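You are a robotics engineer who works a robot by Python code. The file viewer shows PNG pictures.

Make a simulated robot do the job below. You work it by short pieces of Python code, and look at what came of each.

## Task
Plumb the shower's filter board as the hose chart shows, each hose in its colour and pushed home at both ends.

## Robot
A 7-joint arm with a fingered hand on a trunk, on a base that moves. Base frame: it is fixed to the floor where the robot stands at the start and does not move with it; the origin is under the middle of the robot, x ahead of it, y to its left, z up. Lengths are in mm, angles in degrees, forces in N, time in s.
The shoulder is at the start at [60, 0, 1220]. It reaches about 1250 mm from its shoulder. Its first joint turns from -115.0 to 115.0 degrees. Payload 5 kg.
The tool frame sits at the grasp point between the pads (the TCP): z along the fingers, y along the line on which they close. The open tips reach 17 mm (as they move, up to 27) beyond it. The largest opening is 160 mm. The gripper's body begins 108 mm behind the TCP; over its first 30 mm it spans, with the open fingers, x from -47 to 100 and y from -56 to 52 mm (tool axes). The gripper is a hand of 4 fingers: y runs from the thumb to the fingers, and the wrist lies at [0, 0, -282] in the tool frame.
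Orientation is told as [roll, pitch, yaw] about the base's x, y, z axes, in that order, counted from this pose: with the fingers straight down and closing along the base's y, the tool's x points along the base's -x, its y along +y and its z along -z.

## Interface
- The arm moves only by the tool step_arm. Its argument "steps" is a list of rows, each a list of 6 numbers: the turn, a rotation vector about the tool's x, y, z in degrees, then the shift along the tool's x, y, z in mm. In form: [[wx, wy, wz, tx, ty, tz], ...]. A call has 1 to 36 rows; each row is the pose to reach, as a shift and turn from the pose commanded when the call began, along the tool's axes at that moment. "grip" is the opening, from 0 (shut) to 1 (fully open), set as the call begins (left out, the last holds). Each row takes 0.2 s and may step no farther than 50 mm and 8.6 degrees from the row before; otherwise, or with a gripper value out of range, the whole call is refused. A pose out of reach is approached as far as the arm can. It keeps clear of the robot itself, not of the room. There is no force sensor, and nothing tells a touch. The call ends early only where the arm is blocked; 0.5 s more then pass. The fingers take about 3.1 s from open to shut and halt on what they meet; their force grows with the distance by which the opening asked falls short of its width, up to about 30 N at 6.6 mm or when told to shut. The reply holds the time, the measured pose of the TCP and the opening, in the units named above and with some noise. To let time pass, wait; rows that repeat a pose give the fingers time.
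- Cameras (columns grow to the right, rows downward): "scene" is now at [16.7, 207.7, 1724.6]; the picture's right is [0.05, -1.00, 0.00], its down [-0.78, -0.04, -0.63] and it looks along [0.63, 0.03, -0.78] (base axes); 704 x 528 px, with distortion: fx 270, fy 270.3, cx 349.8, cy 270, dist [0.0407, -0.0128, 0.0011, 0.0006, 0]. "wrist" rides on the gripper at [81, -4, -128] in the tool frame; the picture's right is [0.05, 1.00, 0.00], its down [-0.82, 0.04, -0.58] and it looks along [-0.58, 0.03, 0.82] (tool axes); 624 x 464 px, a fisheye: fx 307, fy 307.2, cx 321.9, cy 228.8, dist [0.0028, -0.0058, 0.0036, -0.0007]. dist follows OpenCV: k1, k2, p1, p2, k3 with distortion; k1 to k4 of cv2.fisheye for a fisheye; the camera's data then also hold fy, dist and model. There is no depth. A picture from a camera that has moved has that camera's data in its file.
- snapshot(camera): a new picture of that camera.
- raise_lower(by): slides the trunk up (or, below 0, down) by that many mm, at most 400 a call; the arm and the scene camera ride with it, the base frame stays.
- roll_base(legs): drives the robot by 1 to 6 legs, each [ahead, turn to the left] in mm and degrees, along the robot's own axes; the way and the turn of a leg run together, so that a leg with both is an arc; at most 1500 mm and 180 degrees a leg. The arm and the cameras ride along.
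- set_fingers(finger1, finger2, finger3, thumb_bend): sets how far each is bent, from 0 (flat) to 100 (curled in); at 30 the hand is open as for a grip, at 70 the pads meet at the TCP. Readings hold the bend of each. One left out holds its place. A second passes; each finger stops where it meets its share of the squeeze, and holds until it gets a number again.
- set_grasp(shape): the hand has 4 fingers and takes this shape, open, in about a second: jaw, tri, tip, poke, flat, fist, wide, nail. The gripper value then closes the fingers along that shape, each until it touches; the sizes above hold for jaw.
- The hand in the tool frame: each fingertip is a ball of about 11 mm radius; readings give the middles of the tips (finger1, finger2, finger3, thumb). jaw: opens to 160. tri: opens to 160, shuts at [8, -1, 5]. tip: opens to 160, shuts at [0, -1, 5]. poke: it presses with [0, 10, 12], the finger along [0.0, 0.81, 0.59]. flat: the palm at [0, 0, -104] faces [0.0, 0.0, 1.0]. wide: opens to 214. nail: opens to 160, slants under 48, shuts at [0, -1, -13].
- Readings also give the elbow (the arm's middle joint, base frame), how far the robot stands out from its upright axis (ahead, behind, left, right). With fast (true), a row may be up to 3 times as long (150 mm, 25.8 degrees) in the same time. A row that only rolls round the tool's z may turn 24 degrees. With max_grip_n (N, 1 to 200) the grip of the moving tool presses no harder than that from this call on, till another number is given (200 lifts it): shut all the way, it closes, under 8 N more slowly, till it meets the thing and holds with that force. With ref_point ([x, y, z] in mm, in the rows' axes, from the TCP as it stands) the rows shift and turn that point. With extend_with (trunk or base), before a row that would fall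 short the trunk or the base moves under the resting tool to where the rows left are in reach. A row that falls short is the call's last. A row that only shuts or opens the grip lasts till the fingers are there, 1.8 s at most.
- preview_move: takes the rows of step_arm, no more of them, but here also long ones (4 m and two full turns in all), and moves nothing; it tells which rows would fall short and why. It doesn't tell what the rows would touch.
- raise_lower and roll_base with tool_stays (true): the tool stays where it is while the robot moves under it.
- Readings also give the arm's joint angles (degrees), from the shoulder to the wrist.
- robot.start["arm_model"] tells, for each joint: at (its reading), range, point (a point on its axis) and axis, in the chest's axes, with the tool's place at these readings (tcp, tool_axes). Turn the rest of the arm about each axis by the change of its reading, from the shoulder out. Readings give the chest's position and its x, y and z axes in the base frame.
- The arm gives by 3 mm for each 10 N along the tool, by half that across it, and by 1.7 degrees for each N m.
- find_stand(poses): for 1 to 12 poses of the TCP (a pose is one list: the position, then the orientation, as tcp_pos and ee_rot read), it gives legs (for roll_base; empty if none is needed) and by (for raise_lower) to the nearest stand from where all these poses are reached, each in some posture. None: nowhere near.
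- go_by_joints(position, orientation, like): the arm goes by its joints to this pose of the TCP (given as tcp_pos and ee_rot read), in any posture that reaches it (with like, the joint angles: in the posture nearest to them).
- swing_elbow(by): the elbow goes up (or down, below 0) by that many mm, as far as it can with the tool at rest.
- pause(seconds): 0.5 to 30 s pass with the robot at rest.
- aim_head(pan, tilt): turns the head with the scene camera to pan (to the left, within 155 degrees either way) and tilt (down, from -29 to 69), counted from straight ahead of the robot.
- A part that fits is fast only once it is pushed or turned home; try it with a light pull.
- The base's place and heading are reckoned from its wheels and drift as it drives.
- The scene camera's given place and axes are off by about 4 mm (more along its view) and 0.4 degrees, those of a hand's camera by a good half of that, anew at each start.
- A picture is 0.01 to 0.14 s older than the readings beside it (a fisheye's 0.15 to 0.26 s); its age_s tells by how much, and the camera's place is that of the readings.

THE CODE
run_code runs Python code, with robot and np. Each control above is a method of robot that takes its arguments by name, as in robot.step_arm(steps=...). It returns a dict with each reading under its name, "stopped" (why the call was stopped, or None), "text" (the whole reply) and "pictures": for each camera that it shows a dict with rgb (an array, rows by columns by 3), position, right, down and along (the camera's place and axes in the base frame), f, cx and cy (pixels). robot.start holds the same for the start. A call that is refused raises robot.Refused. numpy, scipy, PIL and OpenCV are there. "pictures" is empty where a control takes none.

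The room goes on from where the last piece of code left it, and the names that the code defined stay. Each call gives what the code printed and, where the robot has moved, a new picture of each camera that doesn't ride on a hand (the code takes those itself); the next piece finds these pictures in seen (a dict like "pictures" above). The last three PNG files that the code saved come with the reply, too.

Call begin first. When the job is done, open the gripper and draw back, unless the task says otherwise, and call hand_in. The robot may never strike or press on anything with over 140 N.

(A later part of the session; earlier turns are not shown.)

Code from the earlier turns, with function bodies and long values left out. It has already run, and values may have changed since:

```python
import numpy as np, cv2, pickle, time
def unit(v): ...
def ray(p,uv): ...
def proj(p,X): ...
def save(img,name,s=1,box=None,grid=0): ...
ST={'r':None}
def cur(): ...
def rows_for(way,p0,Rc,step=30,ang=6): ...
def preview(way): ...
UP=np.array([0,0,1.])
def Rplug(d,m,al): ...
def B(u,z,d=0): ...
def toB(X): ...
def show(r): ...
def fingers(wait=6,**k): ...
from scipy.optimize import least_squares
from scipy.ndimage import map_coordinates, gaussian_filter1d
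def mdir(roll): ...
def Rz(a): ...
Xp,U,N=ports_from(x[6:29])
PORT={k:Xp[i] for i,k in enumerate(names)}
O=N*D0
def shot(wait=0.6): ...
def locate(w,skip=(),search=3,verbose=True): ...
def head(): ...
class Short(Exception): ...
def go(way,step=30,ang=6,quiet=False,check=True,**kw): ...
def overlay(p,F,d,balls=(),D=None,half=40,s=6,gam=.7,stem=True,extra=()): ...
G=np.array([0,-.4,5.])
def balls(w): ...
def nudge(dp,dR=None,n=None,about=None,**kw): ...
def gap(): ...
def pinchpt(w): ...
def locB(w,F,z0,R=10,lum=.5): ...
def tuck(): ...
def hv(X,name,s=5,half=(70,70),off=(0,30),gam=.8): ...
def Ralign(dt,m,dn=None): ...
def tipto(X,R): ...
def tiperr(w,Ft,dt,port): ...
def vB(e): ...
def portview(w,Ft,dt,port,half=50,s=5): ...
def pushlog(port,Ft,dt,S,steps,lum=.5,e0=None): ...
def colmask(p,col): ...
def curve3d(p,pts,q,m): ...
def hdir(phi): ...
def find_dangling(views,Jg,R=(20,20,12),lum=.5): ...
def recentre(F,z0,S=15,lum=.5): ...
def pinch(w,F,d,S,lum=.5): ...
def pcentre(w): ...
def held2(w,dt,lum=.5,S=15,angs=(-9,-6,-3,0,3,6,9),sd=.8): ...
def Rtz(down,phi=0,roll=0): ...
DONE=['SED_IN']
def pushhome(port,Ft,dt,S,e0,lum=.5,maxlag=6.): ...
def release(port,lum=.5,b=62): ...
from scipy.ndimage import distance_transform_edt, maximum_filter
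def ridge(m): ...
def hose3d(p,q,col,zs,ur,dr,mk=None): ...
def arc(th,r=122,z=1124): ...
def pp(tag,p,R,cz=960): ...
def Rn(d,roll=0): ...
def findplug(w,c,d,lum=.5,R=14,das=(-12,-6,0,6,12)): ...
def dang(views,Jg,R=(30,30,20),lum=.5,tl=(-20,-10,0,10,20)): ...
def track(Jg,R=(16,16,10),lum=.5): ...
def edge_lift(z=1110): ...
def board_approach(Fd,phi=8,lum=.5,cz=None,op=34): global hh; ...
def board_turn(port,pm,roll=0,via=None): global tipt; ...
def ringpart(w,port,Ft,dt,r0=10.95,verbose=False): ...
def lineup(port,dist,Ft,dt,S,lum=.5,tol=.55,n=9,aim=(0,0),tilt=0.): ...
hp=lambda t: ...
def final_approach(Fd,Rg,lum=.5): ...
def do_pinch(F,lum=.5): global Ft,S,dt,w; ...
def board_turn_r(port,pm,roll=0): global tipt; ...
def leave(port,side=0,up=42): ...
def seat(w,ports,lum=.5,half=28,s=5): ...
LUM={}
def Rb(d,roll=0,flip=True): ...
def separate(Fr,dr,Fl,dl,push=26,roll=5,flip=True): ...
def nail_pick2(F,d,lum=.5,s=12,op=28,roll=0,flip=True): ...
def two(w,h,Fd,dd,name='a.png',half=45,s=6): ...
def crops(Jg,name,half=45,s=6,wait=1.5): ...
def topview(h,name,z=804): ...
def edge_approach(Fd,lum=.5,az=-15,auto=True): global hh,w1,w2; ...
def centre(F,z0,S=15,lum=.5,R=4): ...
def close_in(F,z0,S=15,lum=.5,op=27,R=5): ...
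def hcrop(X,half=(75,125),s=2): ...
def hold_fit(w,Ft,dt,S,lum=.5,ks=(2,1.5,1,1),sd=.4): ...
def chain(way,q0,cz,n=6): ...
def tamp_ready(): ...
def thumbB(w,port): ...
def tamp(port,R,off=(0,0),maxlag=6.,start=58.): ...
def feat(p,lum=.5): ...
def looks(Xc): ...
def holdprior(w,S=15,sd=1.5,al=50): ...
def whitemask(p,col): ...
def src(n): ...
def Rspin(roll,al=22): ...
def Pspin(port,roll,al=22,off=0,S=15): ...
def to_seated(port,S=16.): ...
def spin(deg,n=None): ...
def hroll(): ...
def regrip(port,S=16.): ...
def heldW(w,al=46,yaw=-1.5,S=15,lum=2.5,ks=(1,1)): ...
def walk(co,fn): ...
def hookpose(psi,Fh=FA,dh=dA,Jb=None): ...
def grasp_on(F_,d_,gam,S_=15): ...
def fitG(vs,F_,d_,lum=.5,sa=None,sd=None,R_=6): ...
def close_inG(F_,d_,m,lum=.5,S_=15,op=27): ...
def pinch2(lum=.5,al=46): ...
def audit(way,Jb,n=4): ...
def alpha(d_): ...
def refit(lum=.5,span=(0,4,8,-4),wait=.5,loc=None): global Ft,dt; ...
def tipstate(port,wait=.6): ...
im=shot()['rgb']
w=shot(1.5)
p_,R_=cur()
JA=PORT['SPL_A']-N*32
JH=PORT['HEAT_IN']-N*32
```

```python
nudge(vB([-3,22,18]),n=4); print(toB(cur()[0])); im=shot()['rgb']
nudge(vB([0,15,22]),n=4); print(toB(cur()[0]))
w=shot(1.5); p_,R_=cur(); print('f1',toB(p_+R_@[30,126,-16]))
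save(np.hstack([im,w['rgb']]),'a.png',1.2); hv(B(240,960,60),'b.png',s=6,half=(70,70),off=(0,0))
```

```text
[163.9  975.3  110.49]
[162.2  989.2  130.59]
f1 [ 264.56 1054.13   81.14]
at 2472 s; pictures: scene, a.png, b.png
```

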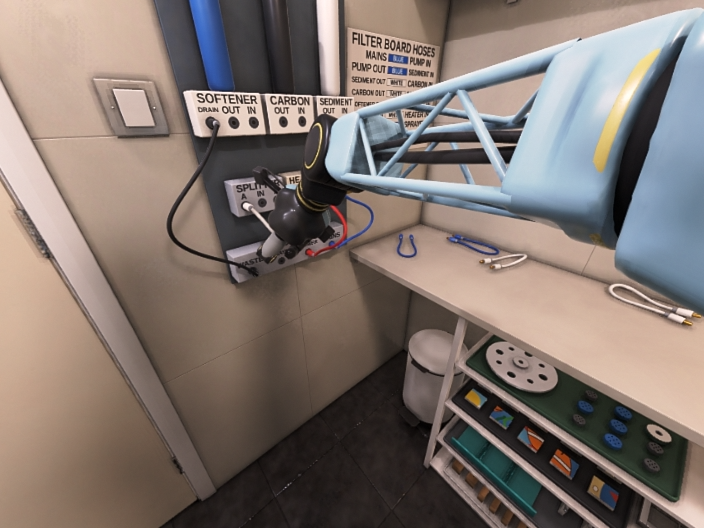

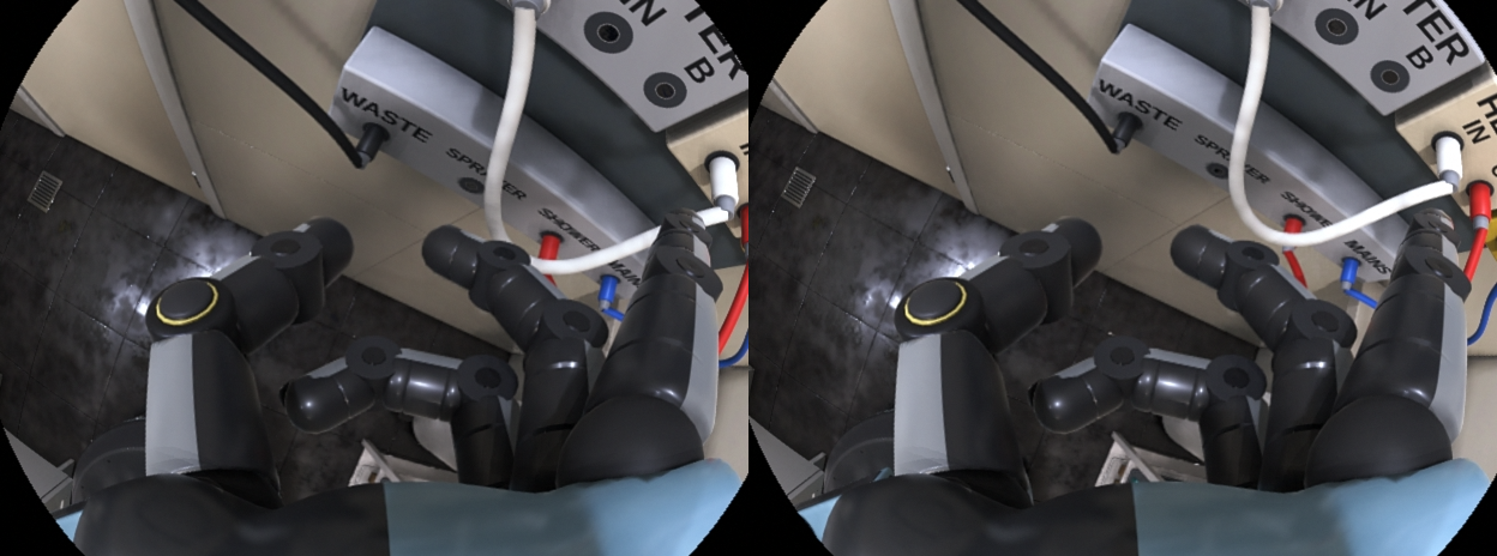

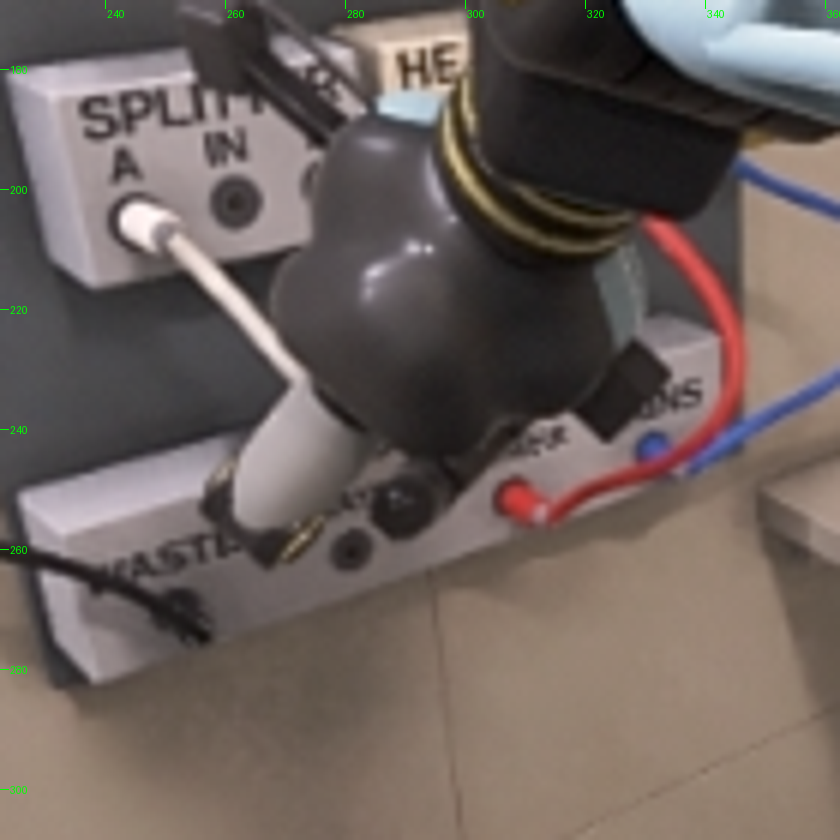

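```python
w=locate(shot(1),skip=DONE); im1=seat(w,['SPL_A','HEAT_IN','HEAT_OUT','SHOWER','WASTE'],s=6)
go([(B(165,1030,135),Rtz(40,10,165))],step=12,ang=5,quiet=True)
w=locate(shot(1),skip=DONE); im2=seat(w,['SPL_A','HEAT_IN','HEAT_OUT','SHOWER','WASTE'],s=6)
save(np.vstack([im1,im2]),'c.png'); save(w['rgb'],'b.png',1.3)
```

```text
ports 2 corr [-0.19 -0.16 -0.81 -0.02  0.02  0.  ] res 0.015
SPL_A front face [-0.4 -0.1  1.3] ang [1.2 0.1] view angle 26
HEAT_IN front face [0.1 0.2 0.8] ang [-2.1  1.9] view angle 46
HEAT_OUT front face [ 0.1  0.2 -0.2] ang [-2.4  2.4] view angle 53
SHOWER front face [-0.  -0.   2.5] ang [-2.4 -1.4] view angle 60
WASTE front face [ 0.1  0.  -4. ] ang [ 1.1 12.6] view angle 55
ports 2 corr [-0.76 -0.24 -0.41 -0.02  0.01  0.02] res 0.023
SPL_A front face [0.1 0.1 0.9] ang [-3.4  0.8] view angle 33
HEAT_IN front face [-0.   0.1  0.9] ang [-1.2  2.7] view angle 46
HEAT_OUT front face [0.1 0.  1.2] ang [ 8.7 -3.4] view angle 51
SHOWER front face [-0.  -0.   2.5] ang [ 1.4 -3.1] view angle 61
WASTE front face [-0.   0.  -3.9] ang [ 2.  10.3] view angle 57
at 2476 s; pictures: scene, c.png, b.png
```

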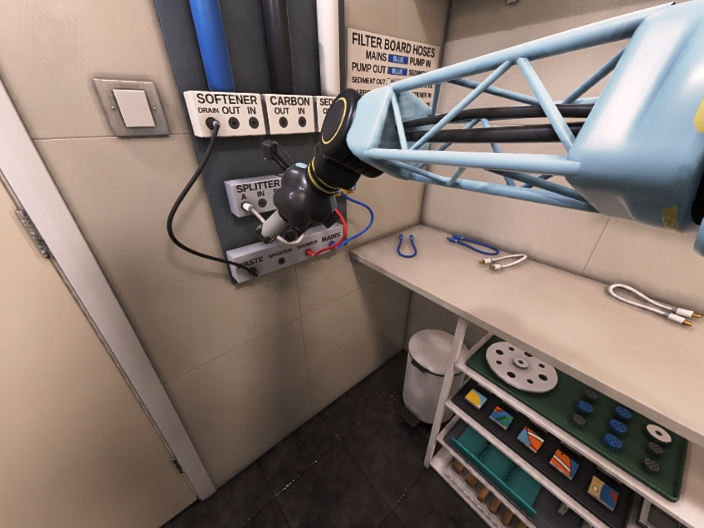

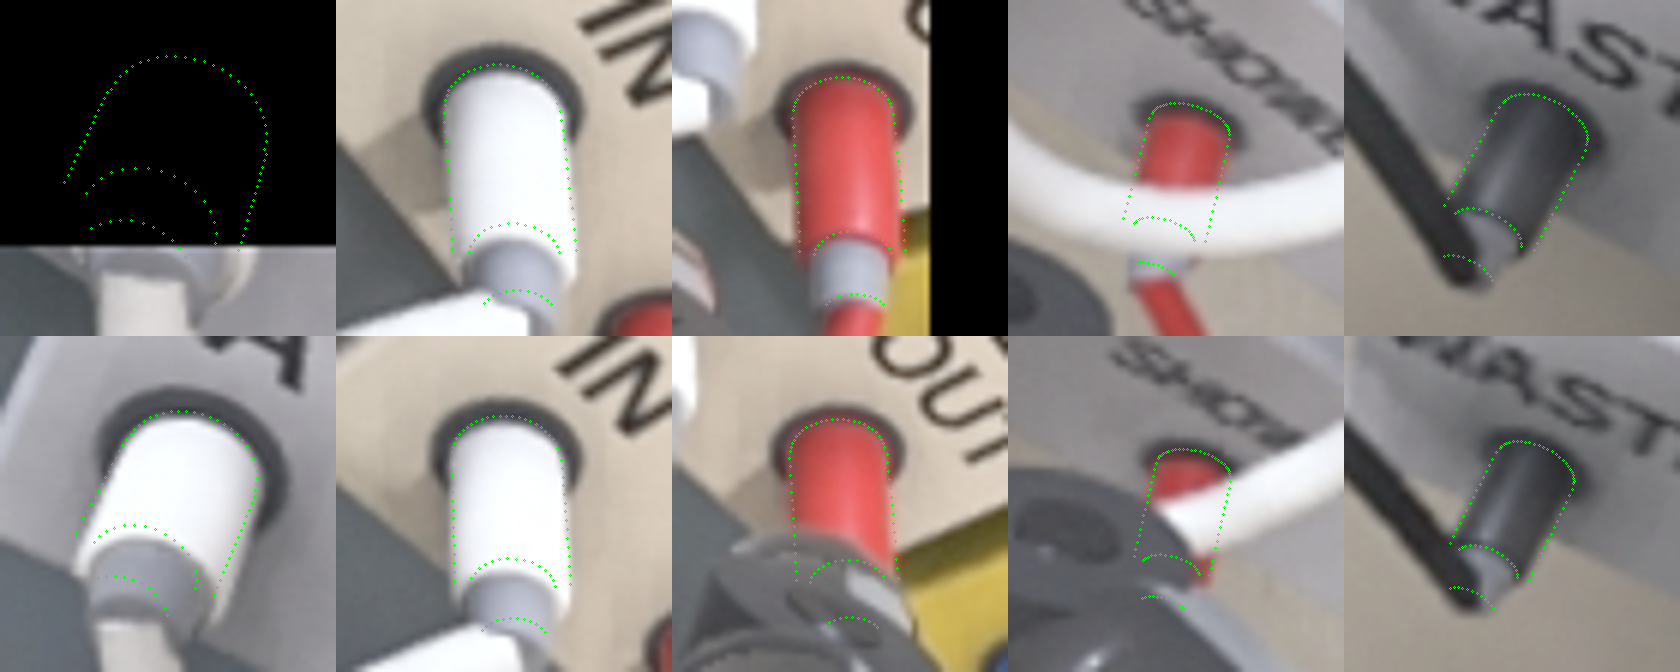

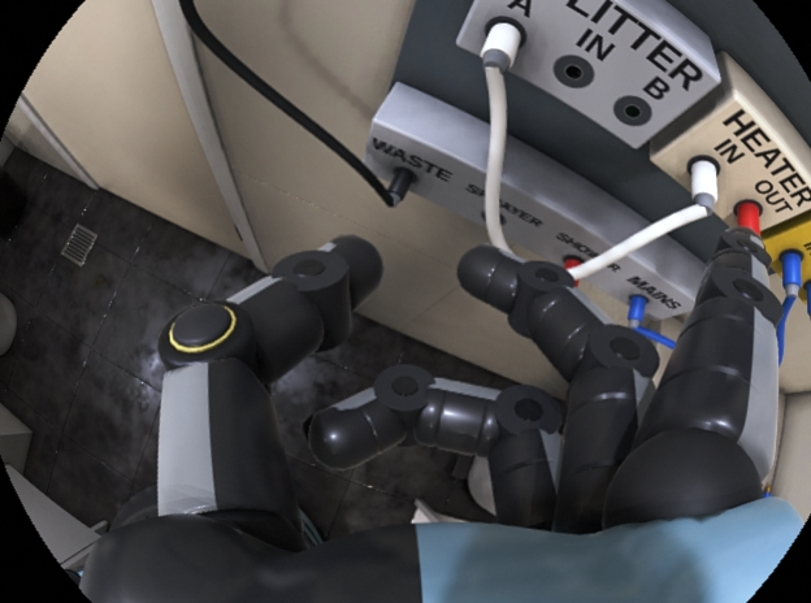

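```python
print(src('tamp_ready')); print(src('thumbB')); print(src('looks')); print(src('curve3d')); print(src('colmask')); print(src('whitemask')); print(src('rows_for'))
h=head(); save(h['rgb'],'a.png',4,(150,90,400,310),20)
print(LUM)
```

```text
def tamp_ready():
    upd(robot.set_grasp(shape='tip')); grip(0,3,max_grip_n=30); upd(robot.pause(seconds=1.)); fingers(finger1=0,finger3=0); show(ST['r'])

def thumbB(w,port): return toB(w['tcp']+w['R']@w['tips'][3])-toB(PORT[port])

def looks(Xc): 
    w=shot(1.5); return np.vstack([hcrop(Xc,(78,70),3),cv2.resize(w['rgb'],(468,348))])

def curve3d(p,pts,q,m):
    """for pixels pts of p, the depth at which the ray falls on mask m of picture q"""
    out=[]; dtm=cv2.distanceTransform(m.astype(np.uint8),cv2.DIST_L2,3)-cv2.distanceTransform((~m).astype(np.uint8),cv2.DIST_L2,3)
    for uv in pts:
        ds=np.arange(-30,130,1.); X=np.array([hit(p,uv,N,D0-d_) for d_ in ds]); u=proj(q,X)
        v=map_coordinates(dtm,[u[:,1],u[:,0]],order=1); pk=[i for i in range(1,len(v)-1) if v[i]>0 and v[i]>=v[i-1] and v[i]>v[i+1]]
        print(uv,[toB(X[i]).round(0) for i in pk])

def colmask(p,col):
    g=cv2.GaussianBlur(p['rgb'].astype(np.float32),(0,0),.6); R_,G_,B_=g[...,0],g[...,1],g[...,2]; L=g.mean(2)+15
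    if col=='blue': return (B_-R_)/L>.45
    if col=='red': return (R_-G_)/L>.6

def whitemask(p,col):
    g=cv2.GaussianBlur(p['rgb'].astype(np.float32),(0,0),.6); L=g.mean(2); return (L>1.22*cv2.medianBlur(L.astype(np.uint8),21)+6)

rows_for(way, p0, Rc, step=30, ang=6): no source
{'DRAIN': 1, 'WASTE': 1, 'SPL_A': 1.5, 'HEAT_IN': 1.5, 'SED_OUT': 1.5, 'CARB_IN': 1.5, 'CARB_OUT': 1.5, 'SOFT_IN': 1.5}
at 2476 s; pictures: a.png
```

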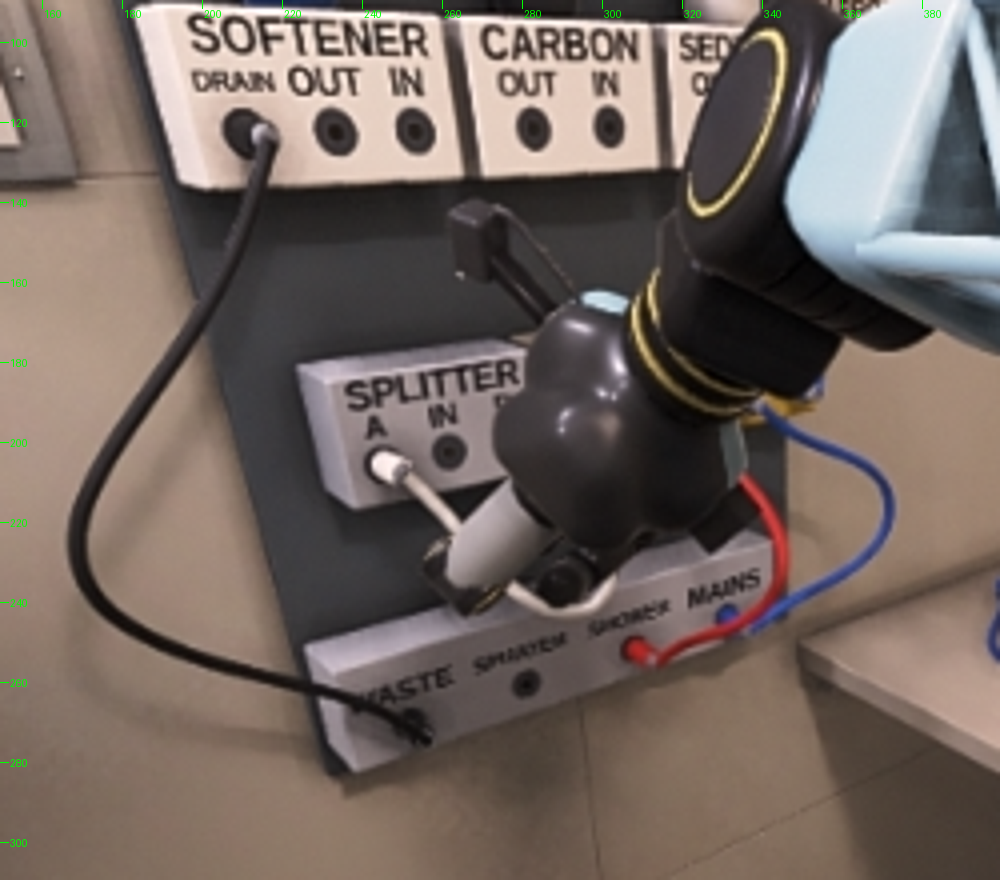

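```python
from scipy.interpolate import CubicSpline
def dense(pts,n=40):
    pts=np.array(pts,float); s_=np.r_[0,np.cumsum(np.linalg.norm(np.diff(pts,axis=0),axis=1))]
    return CubicSpline(s_,pts,bc_type='natural')(np.linspace(0,s_[-1],n))
def Bv(P_): P_=np.array(P_,float); return np.array([B(*p_) for p_ in P_])
def jb(k): return toB(PORT[k])+[0,0,32]
HOSE={'white':[jb('SPL_A'),(190,1005,50),(215,975,60),(245,968,62),(275,1000,50),jb('HEAT_IN')],
 'red':[jb('SHOWER'),(335,880,80),(365,920,110),(365,980,105),(352,1035,70),jb('HEAT_OUT')],
 'blueM':[jb('MAINS'),(460,905,25),(505,955,20),(470,1000,25),jb('PUMP_IN')],
 'blueS':[jb('PUMP_OUT'),(520,1080,-20),(560,1135,-55),(520,1190,-20),jb('SED_IN')],
 'black':[jb('DRAIN'),(70,1140,30),(10,1030,30),(40,940,30),jb('WASTE')]}
def blackmask(p,col): L=cv2.GaussianBlur(p['rgb'].astype(np.float32),(0,0),.6).mean(2); return L<.72*cv2.medianBlur(L.astype(np.uint8),15)
def fithose(key,col,views,L=None,it=2):
    mk={'white':whitemask,'black':blackmask}.get(col,colmask); P0=np.array(HOSE[key],float)
    DT=[gaussian_filter1d(gaussian_filter1d(distance_transform_edt(~mk(v_,col)),1,0),1,1) for v_ in views]
    def res(x):
        P_=P0.copy(); P_[1:-1]=x.reshape(-1,3); X=dense(P_,30); Xw=O+X[:,:1]*U+(X[:,1:2]-O[2])*UP-X[:,2:]*N; r_=[]
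        for v_,D_ in zip(views,DT):
            uv=proj(v_,Xw); r_.append(map_coordinates(D_,[uv[:,1],uv[:,0]],order=1,cval=6))
        ds=np.linalg.norm(np.diff(P_,axis=0),axis=1)
        return np.r_[np.concatenate(r_),(P_-P0).ravel()/40,(ds-ds.mean())/25,[] if L is None else [(np.linalg.norm(np.diff(X,axis=0),axis=1).sum()-L)/8]]
    x=P0[1:-1].ravel()
    for fs in (6,2): x=least_squares(res,x,loss='cauchy',f_scale=fs,diff_step=None,x_scale=5).x
    P_=P0.copy(); P_[1:-1]=x.reshape(-1,3); HOSE[key]=P_; print(key,P_.round(0).tolist(),'len %.0f'%np.linalg.norm(np.diff(dense(P_),axis=0),axis=1).sum())
def drawhoses(v_):
    im=v_['rgb'].copy()
    for k,P_ in HOSE.items():
        X=Bv(dense(P_,25)); ok=(X-v_['position'])@v_['along']>10
        for uv in proj(v_,X[ok]): cv2.circle(im,(int(round(uv[0])),int(round(uv[1]))),1,(0,255,0),-1)
    return im
print(O,toB(O))
go([(B(215,1100,150),Rtz(40,15,170))],step=15,ang=5,quiet=True); w2=locate(shot(1),skip=DONE); h=head()
for k,c_ in (('white','white'),('red','red'),('blueM','blue'),('black','black')): fithose(k,c_,[w,w2,h])
save(np.hstack([drawhoses(w),drawhoses(w2)]),'a.png',1.3); save(drawhoses(h),'b.png',4,(150,90,400,310))
```

```text
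[ 47.82 598.4    0.  ] [ 0.  0. -0.]
ports 2 corr [-0.23 -0.65 -0.85 -0.05  0.01  0.01] res 0.016
white [[156.0, 1050.0, 32.0], [180.0, 1004.0, 47.0], [211.0, 964.0, 72.0], [263.0, 979.0, 64.0], [281.0, 1010.0, 48.0], [296.0, 1050.0, 32.0]] len 254
red [[311.0, 880.0, 32.0], [235.0, 1209.0, 165.0], [-45.0, 1333.0, 735.0], [42.0, 1431.0, 366.0], [118.0, 1430.0, 146.0], [347.0, 1050.0, 32.0]] len 2136
blueM [[399.0, 880.0, 32.0], [394.0, 873.0, 8.0], [394.0, 1031.0, 95.0], [445.0, 1029.0, -31.0], [414.0, 1050.0, 32.0]] len 436
black [[123.0, 1220.0, 32.0], [66.0, 1132.0, 34.0], [-14.0, 1045.0, 47.0], [66.0, 953.0, 36.0], [138.0, 880.0, 32.0]] len 456
at 2479 s; pictures: scene, a.png, b.png
```

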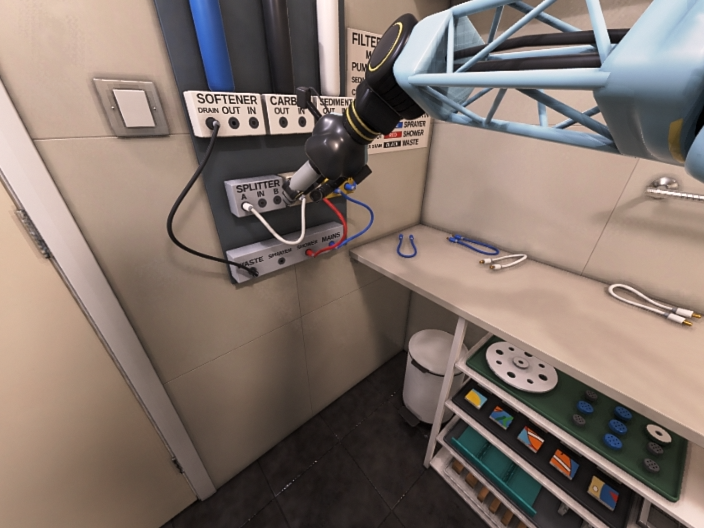

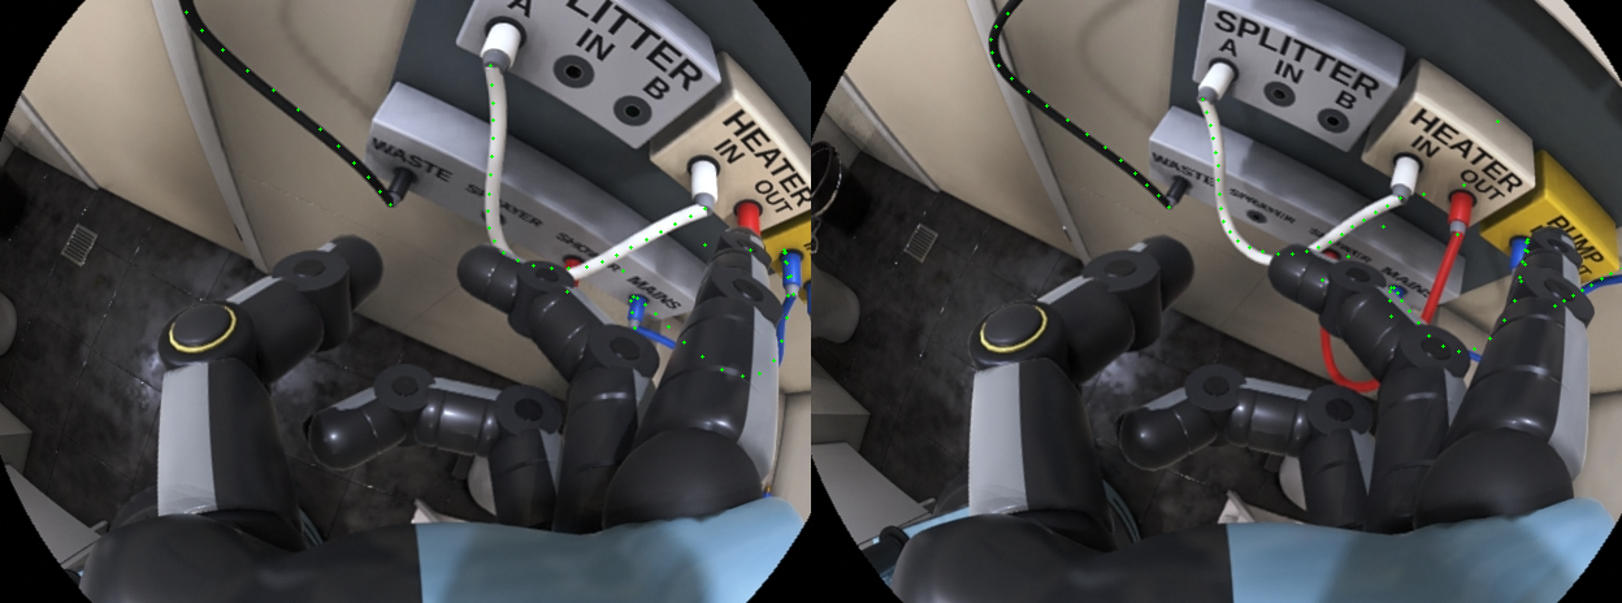

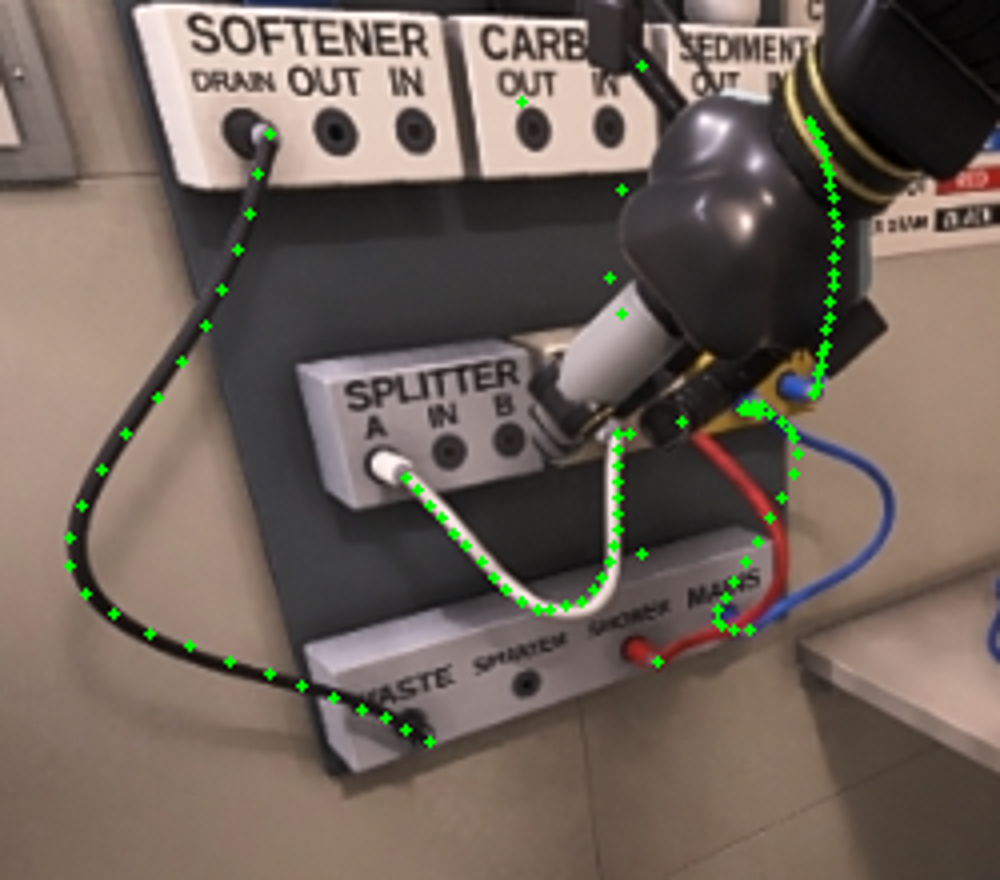

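```python
def fithose(key,col,views,L=None,cap=14):
    mk={'white':whitemask,'black':blackmask}.get(col,colmask); P0=np.array(HOSE[key],float)
    DT=[np.minimum(gaussian_filter1d(gaussian_filter1d(distance_transform_edt(~mk(v_,col)),1,0),1,1),cap) for v_ in views]
    def res(x):
        P_=P0.copy(); P_[1:-1]=x.reshape(-1,3); X=dense(P_,30); Xw=O+X[:,:1]*U+X[:,1:2]*UP-X[:,2:]*N; r_=[]
        for v_,D_ in zip(views,DT):
            uv=proj(v_,Xw); r_.append(map_coordinates(D_,[uv[:,1],uv[:,0]],order=1,cval=cap))
        ds=np.linalg.norm(np.diff(P_,axis=0),axis=1)
        return np.r_[np.concatenate(r_),(P_-P0).ravel()/25,(ds-ds.mean())/15,[] if L is None else [(np.linalg.norm(np.diff(X,axis=0),axis=1).sum()-L)/8]]
    x=P0[1:-1].ravel()
    for fs in (4,2): x=least_squares(res,x,loss='cauchy',f_scale=fs,x_scale=5,bounds=(P0[1:-1].ravel()-45,P0[1:-1].ravel()+45)).x
    P_=P0.copy(); P_[1:-1]=x.reshape(-1,3); HOSE[key]=P_; print(key,P_.round(0).tolist(),'len %.0f'%np.linalg.norm(np.diff(dense(P_),axis=0),axis=1).sum())
HOSE['red']=[jb('SHOWER'),(325,890,90),(345,930,135),(352,985,120),(350,1030,80),jb('HEAT_OUT')]
HOSE['blueM']=[jb('MAINS'),(460,905,25),(520,955,20),(480,1005,25),jb('PUMP_IN')]
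fithose('red','red',[w2,h],L=285); fithose('blueM','blue',[h])
BLK={'top':(92,492,1199,1272,-70,0),'mid':(125,495,1029,1102,-70,0),'bot':(100,440,858,932,-70,0),'wall':(-600,1000,0,2000,-200,-60),'bench':(514.5,1000,772,800,-70,1200)}
def handpts(tips=None):
    tips=np.array(ST['r']['fingertips']) if tips is None else np.array(tips); out=[]
    def seg(nm,pts,r_):
        pts=np.array(pts,float)
        for a,b in zip(pts[:-1],pts[1:]):
            for t_ in np.linspace(0,1,max(2,int(np.linalg.norm(b-a)/10)+1)): out.append((nm,a+(b-a)*t_,r_))
    for i in range(3):
        x,y,z=tips[i]
        if y>85: seg('f%d'%(i+1),[(x,42,-104),(x,(42+y)/2+4,(z-104)/2-4),(x,y,z)],12)
        elif z<-30: seg('f%d'%(i+1),[(x,42,-104),(x,42,-50),(x,0,-38),(x,y,z)],12)
        else: seg('f%d'%(i+1),[(x,42,-104),(x,52+y*.35,-50),(x,y+20,z-16),(x,y,z)],12)
    x,y,z=tips[3]; seg('thumb',[(0,-35,-115),(0,-40+y*.45,-52),(0,y-17,z-17),(0,y,z)],13)
    seg('cam',[(81,-4,-135),(45,0,-170)],20); seg('palm',[(0,0,-150),(0,0,-282)],52)
    return [o[0] for o in out],np.array([o[1] for o in out]),np.array([o[2] for o in out])
def clear(way,skip=(),tips=None,start=None,quiet=False):
    nm,Pt,rr=handpts(tips); pa,Ra=cur() if start is None else start
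    H=[(k,dense(P_,60)) for k,P_ in HOSE.items() if k not in skip]+[('plug '+k,np.array([toB(PORT[k])+[0,0,t_] for t_ in (5,12,19,26)])) for k in DONE if k not in skip]
    worst=[1e9,1e9]
    for i,(pb,Rb_) in enumerate(way):
        best={'hose':(1e9,),'solid':(1e9,)}
        for p_,R_ in rows_for([(pb,Rb_)],pa,Ra,10,5):
            X=p_+Pt@R_.T-O; X=np.c_[X@U,X[:,2],-X@N]
            for k,C in H:
                D_=np.linalg.norm(X[:,None]-C[None],axis=2).min(1)-rr-(8 if k.startswith('plug') else 4); j=D_.argmin()
                if D_[j]<best['hose'][0]: best['hose']=(round(D_[j]),nm[j],k,X[j].round(0).tolist())
            for k,b in BLK.items():
                lo,hi=np.array(b[0::2]),np.array(b[1::2]); D_=np.linalg.norm(np.maximum(np.maximum(lo-X,X-hi),0),axis=1)-rr; j=D_.argmin()
                if D_[j]<best['solid'][0]: best['solid']=(round(D_[j]),nm[j],k,X[j].round(0).tolist())
        if not quiet: print('  leg',i,best['hose'],best['solid'])
        worst=[min(worst[0],best['hose'][0]),min(worst[1],best['solid'][0])]; pa,Ra=pb,Rb_
    return worst
def sgo(way,mh=15,ms=8,skip=(),**kw):
    c_=clear(way,skip,quiet=True)
    if c_[0]<mh or c_[1]<ms: clear(way,skip); raise Short('too close')
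    kw.setdefault('quiet',True)
    for wp in way: go([wp],**kw)
save(drawhoses(w2),'a.png',1.3); save(drawhoses(h),'b.png',4,(150,90,400,310))
clear([(B(205,890,140),Rtz(42,10,90)),(B(205,860,130),Rtz(45,10,179))],start=(B(200,900,140),Rtz(40,10,0)))
```

```text
red [[311.0, 880.0, 32.0], [318.0, 911.0, 82.0], [331.0, 943.0, 126.0], [339.0, 985.0, 143.0], [368.0, 1008.0, 62.0], [347.0, 1050.0, 32.0]] len 313
blueM [[399.0, 880.0, 32.0], [473.0, 901.0, 39.0], [538.0, 952.0, 42.0], [480.0, 1006.0, 18.0], [414.0, 1050.0, 32.0]] len 331
  leg 0 (15, 'f1', 'white', [163.0, 994.0, 73.0]) (69, 'f1', 'mid', [163.0, 994.0, 73.0])
  leg 1 (-14, 'f1', 'red', [317.0, 912.0, 84.0]) (55, 'f1', 'bot', [279.0, 953.0, 63.0])
at 2479 s; pictures: a.png, b.png
```

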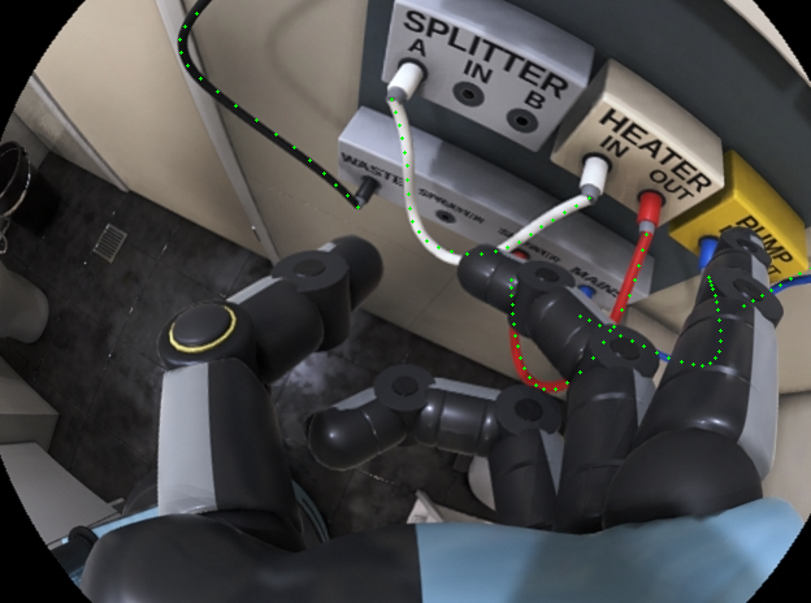

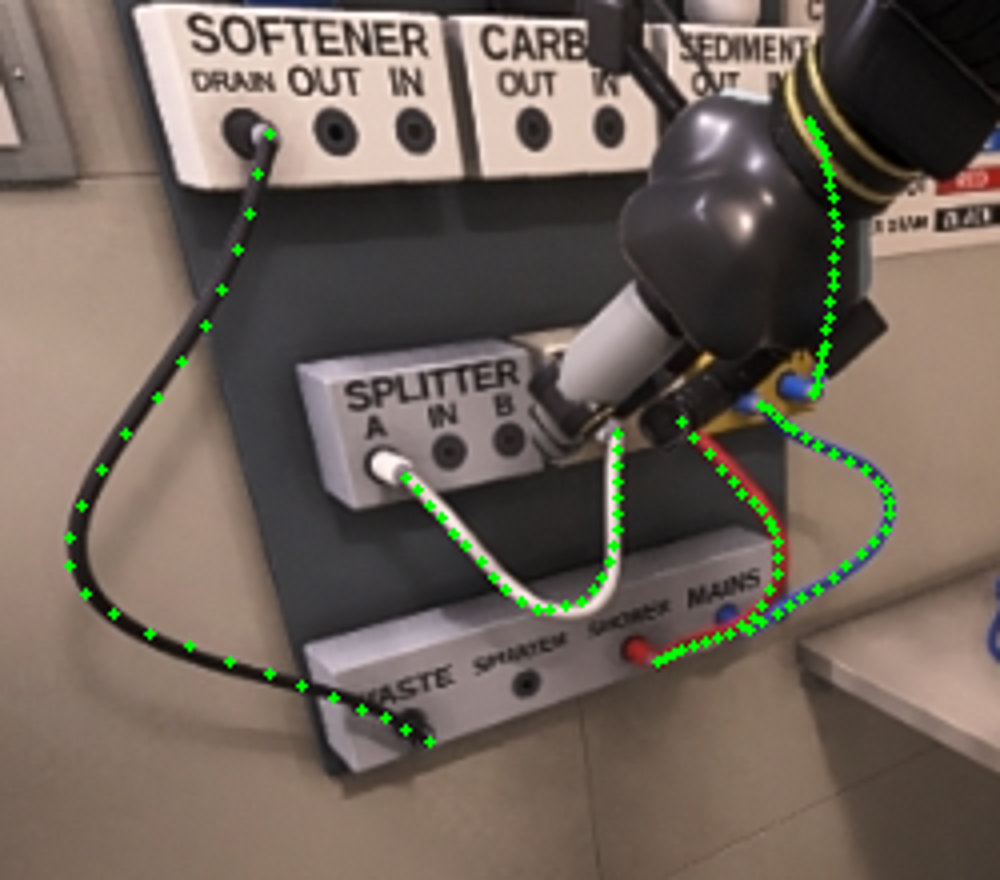

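```python
HOSE['red']=[jb('SHOWER'),(325,895,85),(345,935,128),(352,985,118),(350,1030,78),jb('HEAT_OUT')]
TIPS0=np.array(ST['r']['fingertips'])
def seatpose(port,roll,al,top,off=0,S_=16):
    R_=Rplug(N,mdir(roll),al)@(Rz(179.9) if top else np.eye(3)); return (PORT[port]-N*S_-R_@G-R_[:,2]*off,R_)
for port,key,cands in (('SPL_A','white',[(0,33,1),(20,33,1),(-15,33,1)]),('HEAT_IN','white',[(0,33,1),(-15,33,1),(-30,33,1)]),('SHOWER','redx',[(-90,45,0),(-70,45,0),(-110,45,0)])):
    for c_ in cands:
        print(port,c_,end=' '); clear([seatpose(port,*c_)],skip=(port,),start=seatpose(port,*c_,off=50))
```

```text
SPL_A (0, 33, 1)   leg 0 (11, 'f2', 'white', [181.0, 1055.0, 24.0]) (3, 'f2', 'mid', [181.0, 1050.0, 15.0])
SPL_A (20, 33, 1)   leg 0 (-11, 'f1', 'plug HEAT_IN', [289.0, 1046.0, 25.0]) (3, 'f2', 'mid', [179.0, 1041.0, 15.0])
SPL_A (-15, 33, 1)   leg 0 (11, 'f2', 'white', [179.0, 1061.0, 24.0]) (3, 'f2', 'mid', [180.0, 1056.0, 15.0])
HEAT_IN (0, 33, 1)   leg 0 (-10, 'f2', 'plug HEAT_OUT', [342.0, 1058.0, 29.0]) (3, 'f2', 'mid', [322.0, 1050.0, 15.0])
HEAT_IN (-15, 33, 1)   leg 0 (2, 'f2', 'plug HEAT_OUT', [330.0, 1063.0, 22.0]) (3, 'f2', 'mid', [321.0, 1056.0, 15.0])
HEAT_IN (-30, 33, 1)   leg 0 (8, 'thumb', 'white', [269.0, 1041.0, 25.0]) (3, 'f2', 'mid', [319.0, 1062.0, 15.0])
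SHOWER (-90, 45, 0)   leg 0 (12, 'f2', 'red', [305.0, 854.0, 23.0]) (4, 'thumb', 'bot', [311.0, 907.0, 17.0])
SHOWER (-70, 45, 0)   leg 0 (11, 'thumb', 'white', [265.0, 952.0, 85.0]) (4, 'thumb', 'bot', [320.0, 906.0, 17.0])
SHOWER (-110, 45, 0)   leg 0 (12, 'f2', 'red', [314.0, 853.0, 23.0]) (4, 'thumb', 'bot', [301.0, 905.0, 17.0])
at 2479 s; pictures: none, as the robot has not moved
```

```python
def repush(port,roll,al,top,maxlag=6.5,b=63,S_=16.,lum=1.5,leave_=45):
    p_,R_=seatpose(port,roll,al,top,off=45,S_=S_); sgo([(p_,R_)],mh=6,skip=(port,),step=12,ang=5)
    fingers(finger2=b,thumb_bend=b)
    tgt=PORT[port]-N*(S_+1)
    def loc(): return ringpart(locate(shot(),skip=DONE,verbose=False),port,R_.T@(PORT[port]-cur()[0]),R_.T@N) if 0 else locate(shot(),skip=DONE,verbose=False)
    w_=loc(); nudge(tgt-pinchpt(w_)-R_[:,2]*12,n=3)
    for i in range(4):
        w_=loc(); e_=tgt-pinchpt(w_); print('  err',np.array([e_@U,e_[2],-e_@N]),w_.get('nports'))
        if np.linalg.norm(e_)<.9: break
        nudge(e_*(1 if np.linalg.norm(e_)>2.5 else .7),n=2 if np.linalg.norm(e_)>5 else None)
    ims=[overlay(w_,PORT[port],N,balls(w_),half=40,s=4,stem=False,gam=.6)]
    fingers(finger2=66,thumb_bend=66); fingers(finger2=75,thumb_bend=75); print('  gap',gap())
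    def dep():
        v_=[loc() for k in range(2)]; return np.mean([toB(pinchpt(x))[2] for x in v_]),v_[-1]
    d0_,w_=dep(); cmd=0
    for i in range(8):
        nudge(N*2.2); cmd+=2.2; d1,w_=dep(); lag=cmd-(d0_-d1); print('  cmd %.1f moved %.1f lag %.1f'%(cmd,d0_-d1,lag))
        if lag>maxlag or d1<11.8: break
    nudge(-N*(lag-1.5)); d1,w_=dep(); print('  resting: moved %.1f'%(d0_-d1))
    fingers(finger2=b,thumb_bend=b); w_=loc(); ims.append(overlay(w_,PORT[port],N,balls(w_),half=40,s=4,stem=False,gam=.6))
    nudge(mdir(roll)*22-N*8,n=4); nudge(-R_[:,2]*leave_,n=4)
    w_=loc(); ims.append(cv2.resize(seat(w_,[port],half=30,s=5),ims[0].shape[1::-1])); return np.hstack(ims)
im=repush('SPL_A',-5,33,1,b=62); save(im,'a.png',1.3)
```

```text
err [ 1.1  -7.4  -9.66] 2
  err [ 0.77  0.74 -0.21] 1
  err [-0.18  0.28  1.02] 1
  err [-0.47  0.21 -1.17] 1
  gap 31.823576166106793
  cmd 2.2 moved 0.1 lag 2.1
  cmd 4.4 moved 0.8 lag 3.6
  cmd 6.6 moved 1.5 lag 5.1
  cmd 8.8 moved 2.2 lag 6.6
  resting: moved 1.6
SPL_A front face [0.2 0.1 1. ] ang [-3.3  2.6] view angle 56
at 2508 s; pictures: scene, a.png
```

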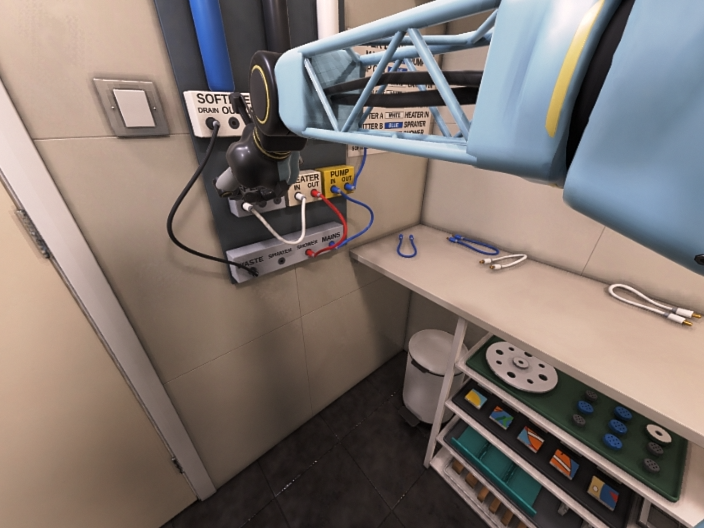

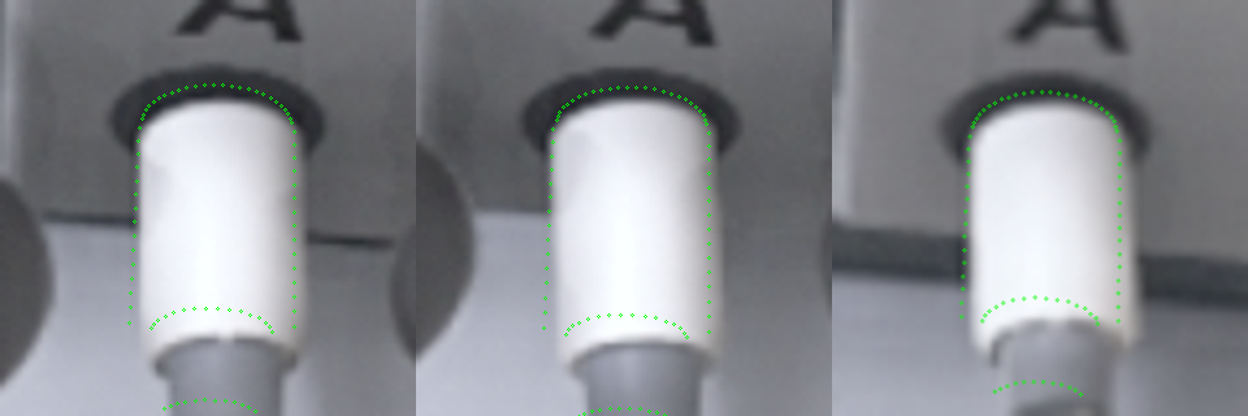

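```python
im=repush('HEAT_IN',-25,33,1,b=63); save(im,'a.png',1.3)
```

```text
err [ 3.17 -4.65 -9.97] 2
  err [ 0.6   0.38 -1.13] 2
  err [-0.16 -0.17  0.23] 2
  gap 33.6658580760984
  cmd 2.2 moved 0.4 lag 1.8
  cmd 4.4 moved 0.8 lag 3.6
  cmd 6.6 moved 1.2 lag 5.4
  cmd 8.8 moved 1.4 lag 7.4
  resting: moved 1.2
HEAT_IN front face [-0.   0.1  0.2] ang [-2.7  2.4] view angle 56
at 2538 s; pictures: scene, a.png
```

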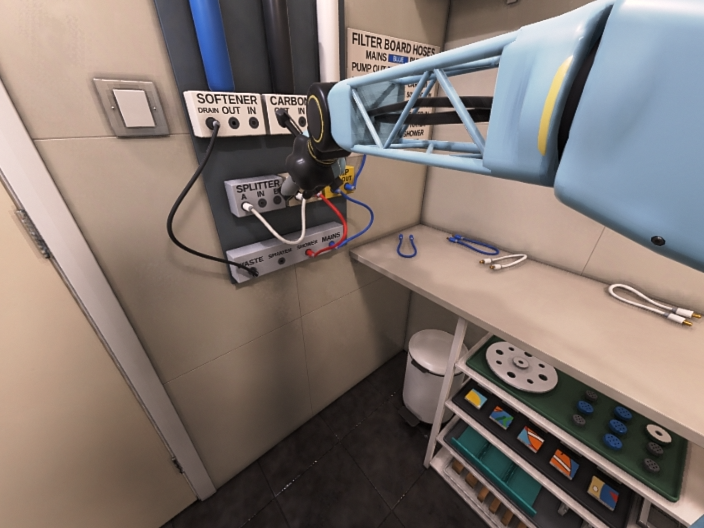

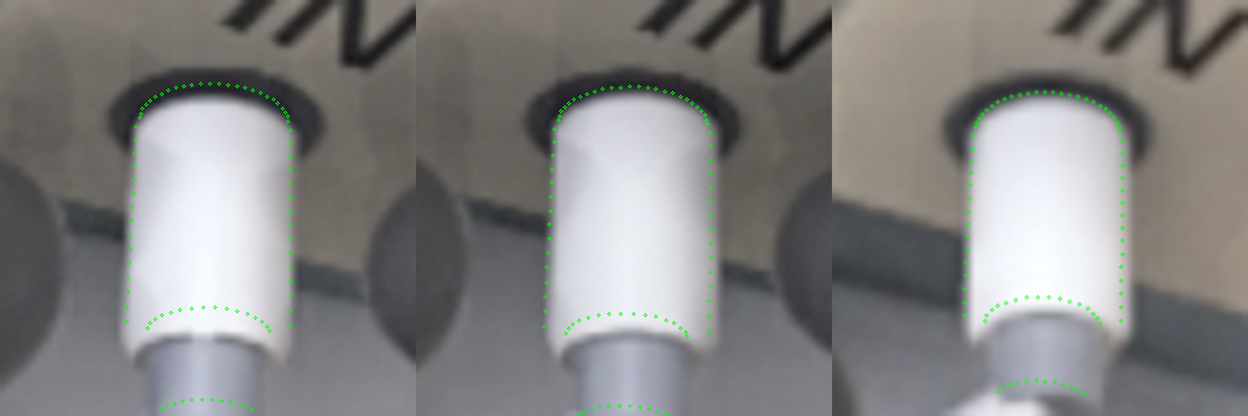

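```python
pS,RS=seatpose('SHOWER',-90,45,0,off=45)
wayS=[(B(250,1130,160),Rtz(42,0,179)),(B(250,1130,160),Rtz(45,0,90)),(B(270,1090,185),Rtz(50,0,0)),(B(270,980,200),Rtz(55,-35,0)),(B(265,880,185),Rtz(35,-50,-45)),(B(255,870,130),RS),(pS,RS)]
print(clear(wayS,skip=('SHOWER',))); pp('end',pS,RS,700)
```

```text
leg 0 (48, 'f2', 'plug HEAT_IN', [297.0, 1105.0, 66.0]) (54, 'f2', 'mid', [297.0, 1105.0, 66.0])
  leg 1 (92, 'f1', 'plug DRAIN', [220.0, 1230.0, 81.0]) (68, 'f1', 'top', [242.0, 1232.0, 80.0])
  leg 2 (75, 'f1', 'black', [177.0, 1203.0, 103.0]) (72, 'f1', 'top', [211.0, 1225.0, 84.0])
  leg 3 (86, 'f1', 'white', [148.0, 975.0, 155.0]) (149, 'f1', 'bot', [148.0, 975.0, 155.0])
  leg 4 (72, 'thumb', 'red', [290.0, 916.0, 197.0]) (147, 'f1', 'bot', [146.0, 958.0, 157.0])
  leg 5 (59, 'thumb', 'red', [269.0, 898.0, 148.0]) (114, 'f2', 'bot', [259.0, 846.0, 125.0])
  leg 6 (20, 'thumb', 'white', [239.0, 931.0, 88.0]) (35, 'f2', 'bot', [280.0, 855.0, 47.0])
[20, 35]
end
    [ -68.   14.  -27.  123. -121.   58.  -33.]
    [-75.  15. -35. 123.  60. -56. 148.]
    [-107.   67. -100.  123.   -4.  -13. -110.]
    [ -85.   17.  -46.  123. -120.   53.  -29.]
    [ -45.   12.   -1.  123. -122.   63.  -36.]
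    [-49.  13.  -6. 123.  58. -62. 144.]
    [ -22.   14.   25.  123. -123.   67.  -40.]
    [-26.  13.  21. 123.  57. -67. 141.]
    [   2.  106.  126.  123.  164.  115. -134.]
    [ 92. -18. 130. 123.  60. -51. 152.]
at 2538 s; pictures: none, as the robot has not moved
```

```python
sgo(wayS,skip=('SHOWER',),step=18,ang=6,quiet=False)
w=locate(shot(1),skip=DONE); save(w['rgb'],'a.png',1.3); save(seat(w,['SHOWER'],half=35,s=7),'b.png')
```

```text
t 2539.2 pos [ 284.7  418.  1129.7] rot [  1.2  47.7 -93.2] open 142.0 q [-17.9  -9.6   2.1  90.1  18.5  54.9  64.5] elbow [  79.9 -197.5 1202.3] chestz 700.4 stop None
t 2542.6 pos [ 285.   419.7 1130. ] rot [45.1 -0.3 -4.2] open 142.0 q [-26.6  -8.2  -4.9  87.5  14.6  57.9 -21.9] elbow [  94.2 -188.3 1201.5] chestz 700.5 stop None
t 2546.1 pos [ 300.9  393.9 1089.4] rot [  0.2 -39.7  85.1] open 142.0 q [ -26.8   -8.8   -7.1   90.9   13.7   60.7 -113.1] elbow [  91.1 -195.4 1200. ] chestz 701.7 stop None
Traceback (most recent call last):
  File "code295", line 1, in <module>
    sgo(wayS,skip=('SHOWER',),step=18,ang=6,quiet=False)
    ~~~^^^^^^^^^^^^^^^^^^^^^^^^^^^^^^^^^^^^^^^^^^^^^^^^^
  File "code290", line 52, in sgo
    for wp in way: go([wp],**kw)
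                   ~~^^^^^^^^^^^
Short: preview: would fall short: row 1 (row 1: the arm would meet the robot's body; short by 72.0 mm and 23.0 degrees; another posture of the arm reaches the last pose; with extend_with the robot looks for a place from which the rows are in reach)
at 2546 s; pictures: scene
```

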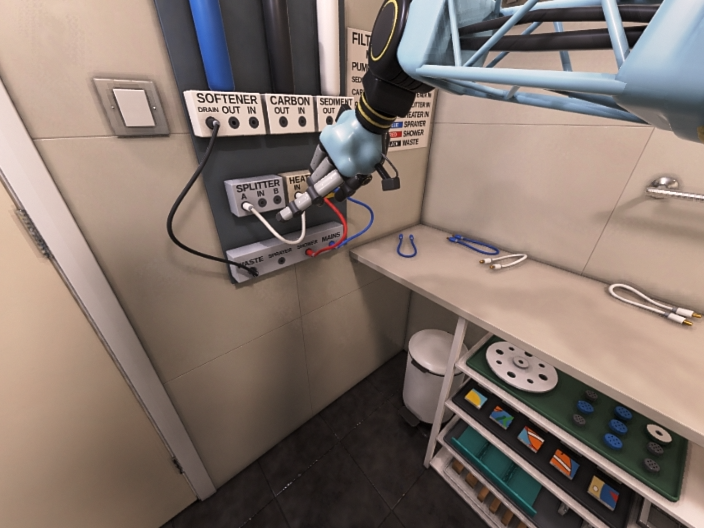

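```python
wayS=[(B(235,980,160),Rtz(50,0,0)),(B(235,800,150),Rtz(55,0,0)),(B(260,780,130),Rtz(60,-40,0)),(B(265,800,120),Rtz(35,-50,-45)),(B(262,840,110),RS),(pS,RS)]
print(clear(wayS,skip=('SHOWER',))); print(preview(wayS)[:200])
```

```text
leg 0 (68, 'f2', 'white', [211.0, 975.0, 156.0]) (149, 'f3', 'mid', [235.0, 1029.0, 161.0])
  leg 1 (58, 'thumb', 'red', [278.0, 924.0, 164.0]) (135, 'f3', 'bot', [235.0, 849.0, 147.0])
  leg 2 (70, 'palm', 'white', [212.0, 910.0, 187.0]) (92, 'f3', 'bot', [229.0, 838.0, 102.0])
  leg 3 (71, 'palm', 'white', [206.0, 909.0, 187.0]) (92, 'f3', 'bot', [224.0, 838.0, 102.0])
  leg 4 (53, 'thumb', 'red', [269.0, 859.0, 110.0]) (94, 'thumb', 'bot', [265.0, 866.0, 107.0])
  leg 5 (20, 'thumb', 'white', [239.0, 931.0, 88.0]) (35, 'f2', 'bot', [280.0, 855.0, 47.0])
[20, 35]
every row is in reach
fingertips at the last pose, as now bent (base frame): [[326.0, 492.0, 755.0], [323.0, 529.0, 857.0], [260.0, 514.0, 906.0], [322.0, 527.0, 908.0]]
at 2546 s; pictures: scene
```

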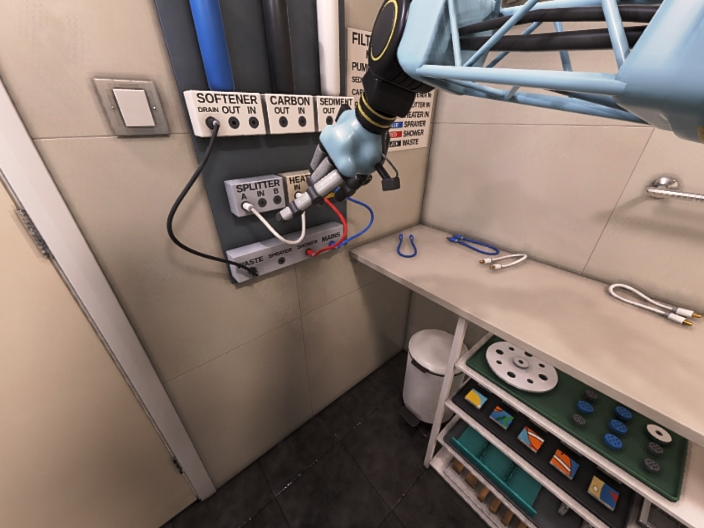

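```python
sgo(wayS,skip=('SHOWER',),step=18,ang=6,quiet=True); print(ST['r']['joint angles'])
w=locate(shot(1),skip=DONE); save(w['rgb'],'a.png',1.3); save(seat(w,['SHOWER','MAINS'],half=35,s=7),'b.png')
```

```text
[-26.0, 13.2, 20.2, 123.1, -122.8, 66.7, -39.2]
ports 2 corr [ 0.07 -0.02 -0.4  -0.01 -0.   -0.  ] res 0.028
SHOWER front face [-0.1  0.5  1.8] ang [-2.1 -1.2] view angle 19
MAINS front face [-0.   0.5 -1. ] ang [-1.2  1.8] view angle 38
at 2559 s; pictures: scene, a.png, b.png
```

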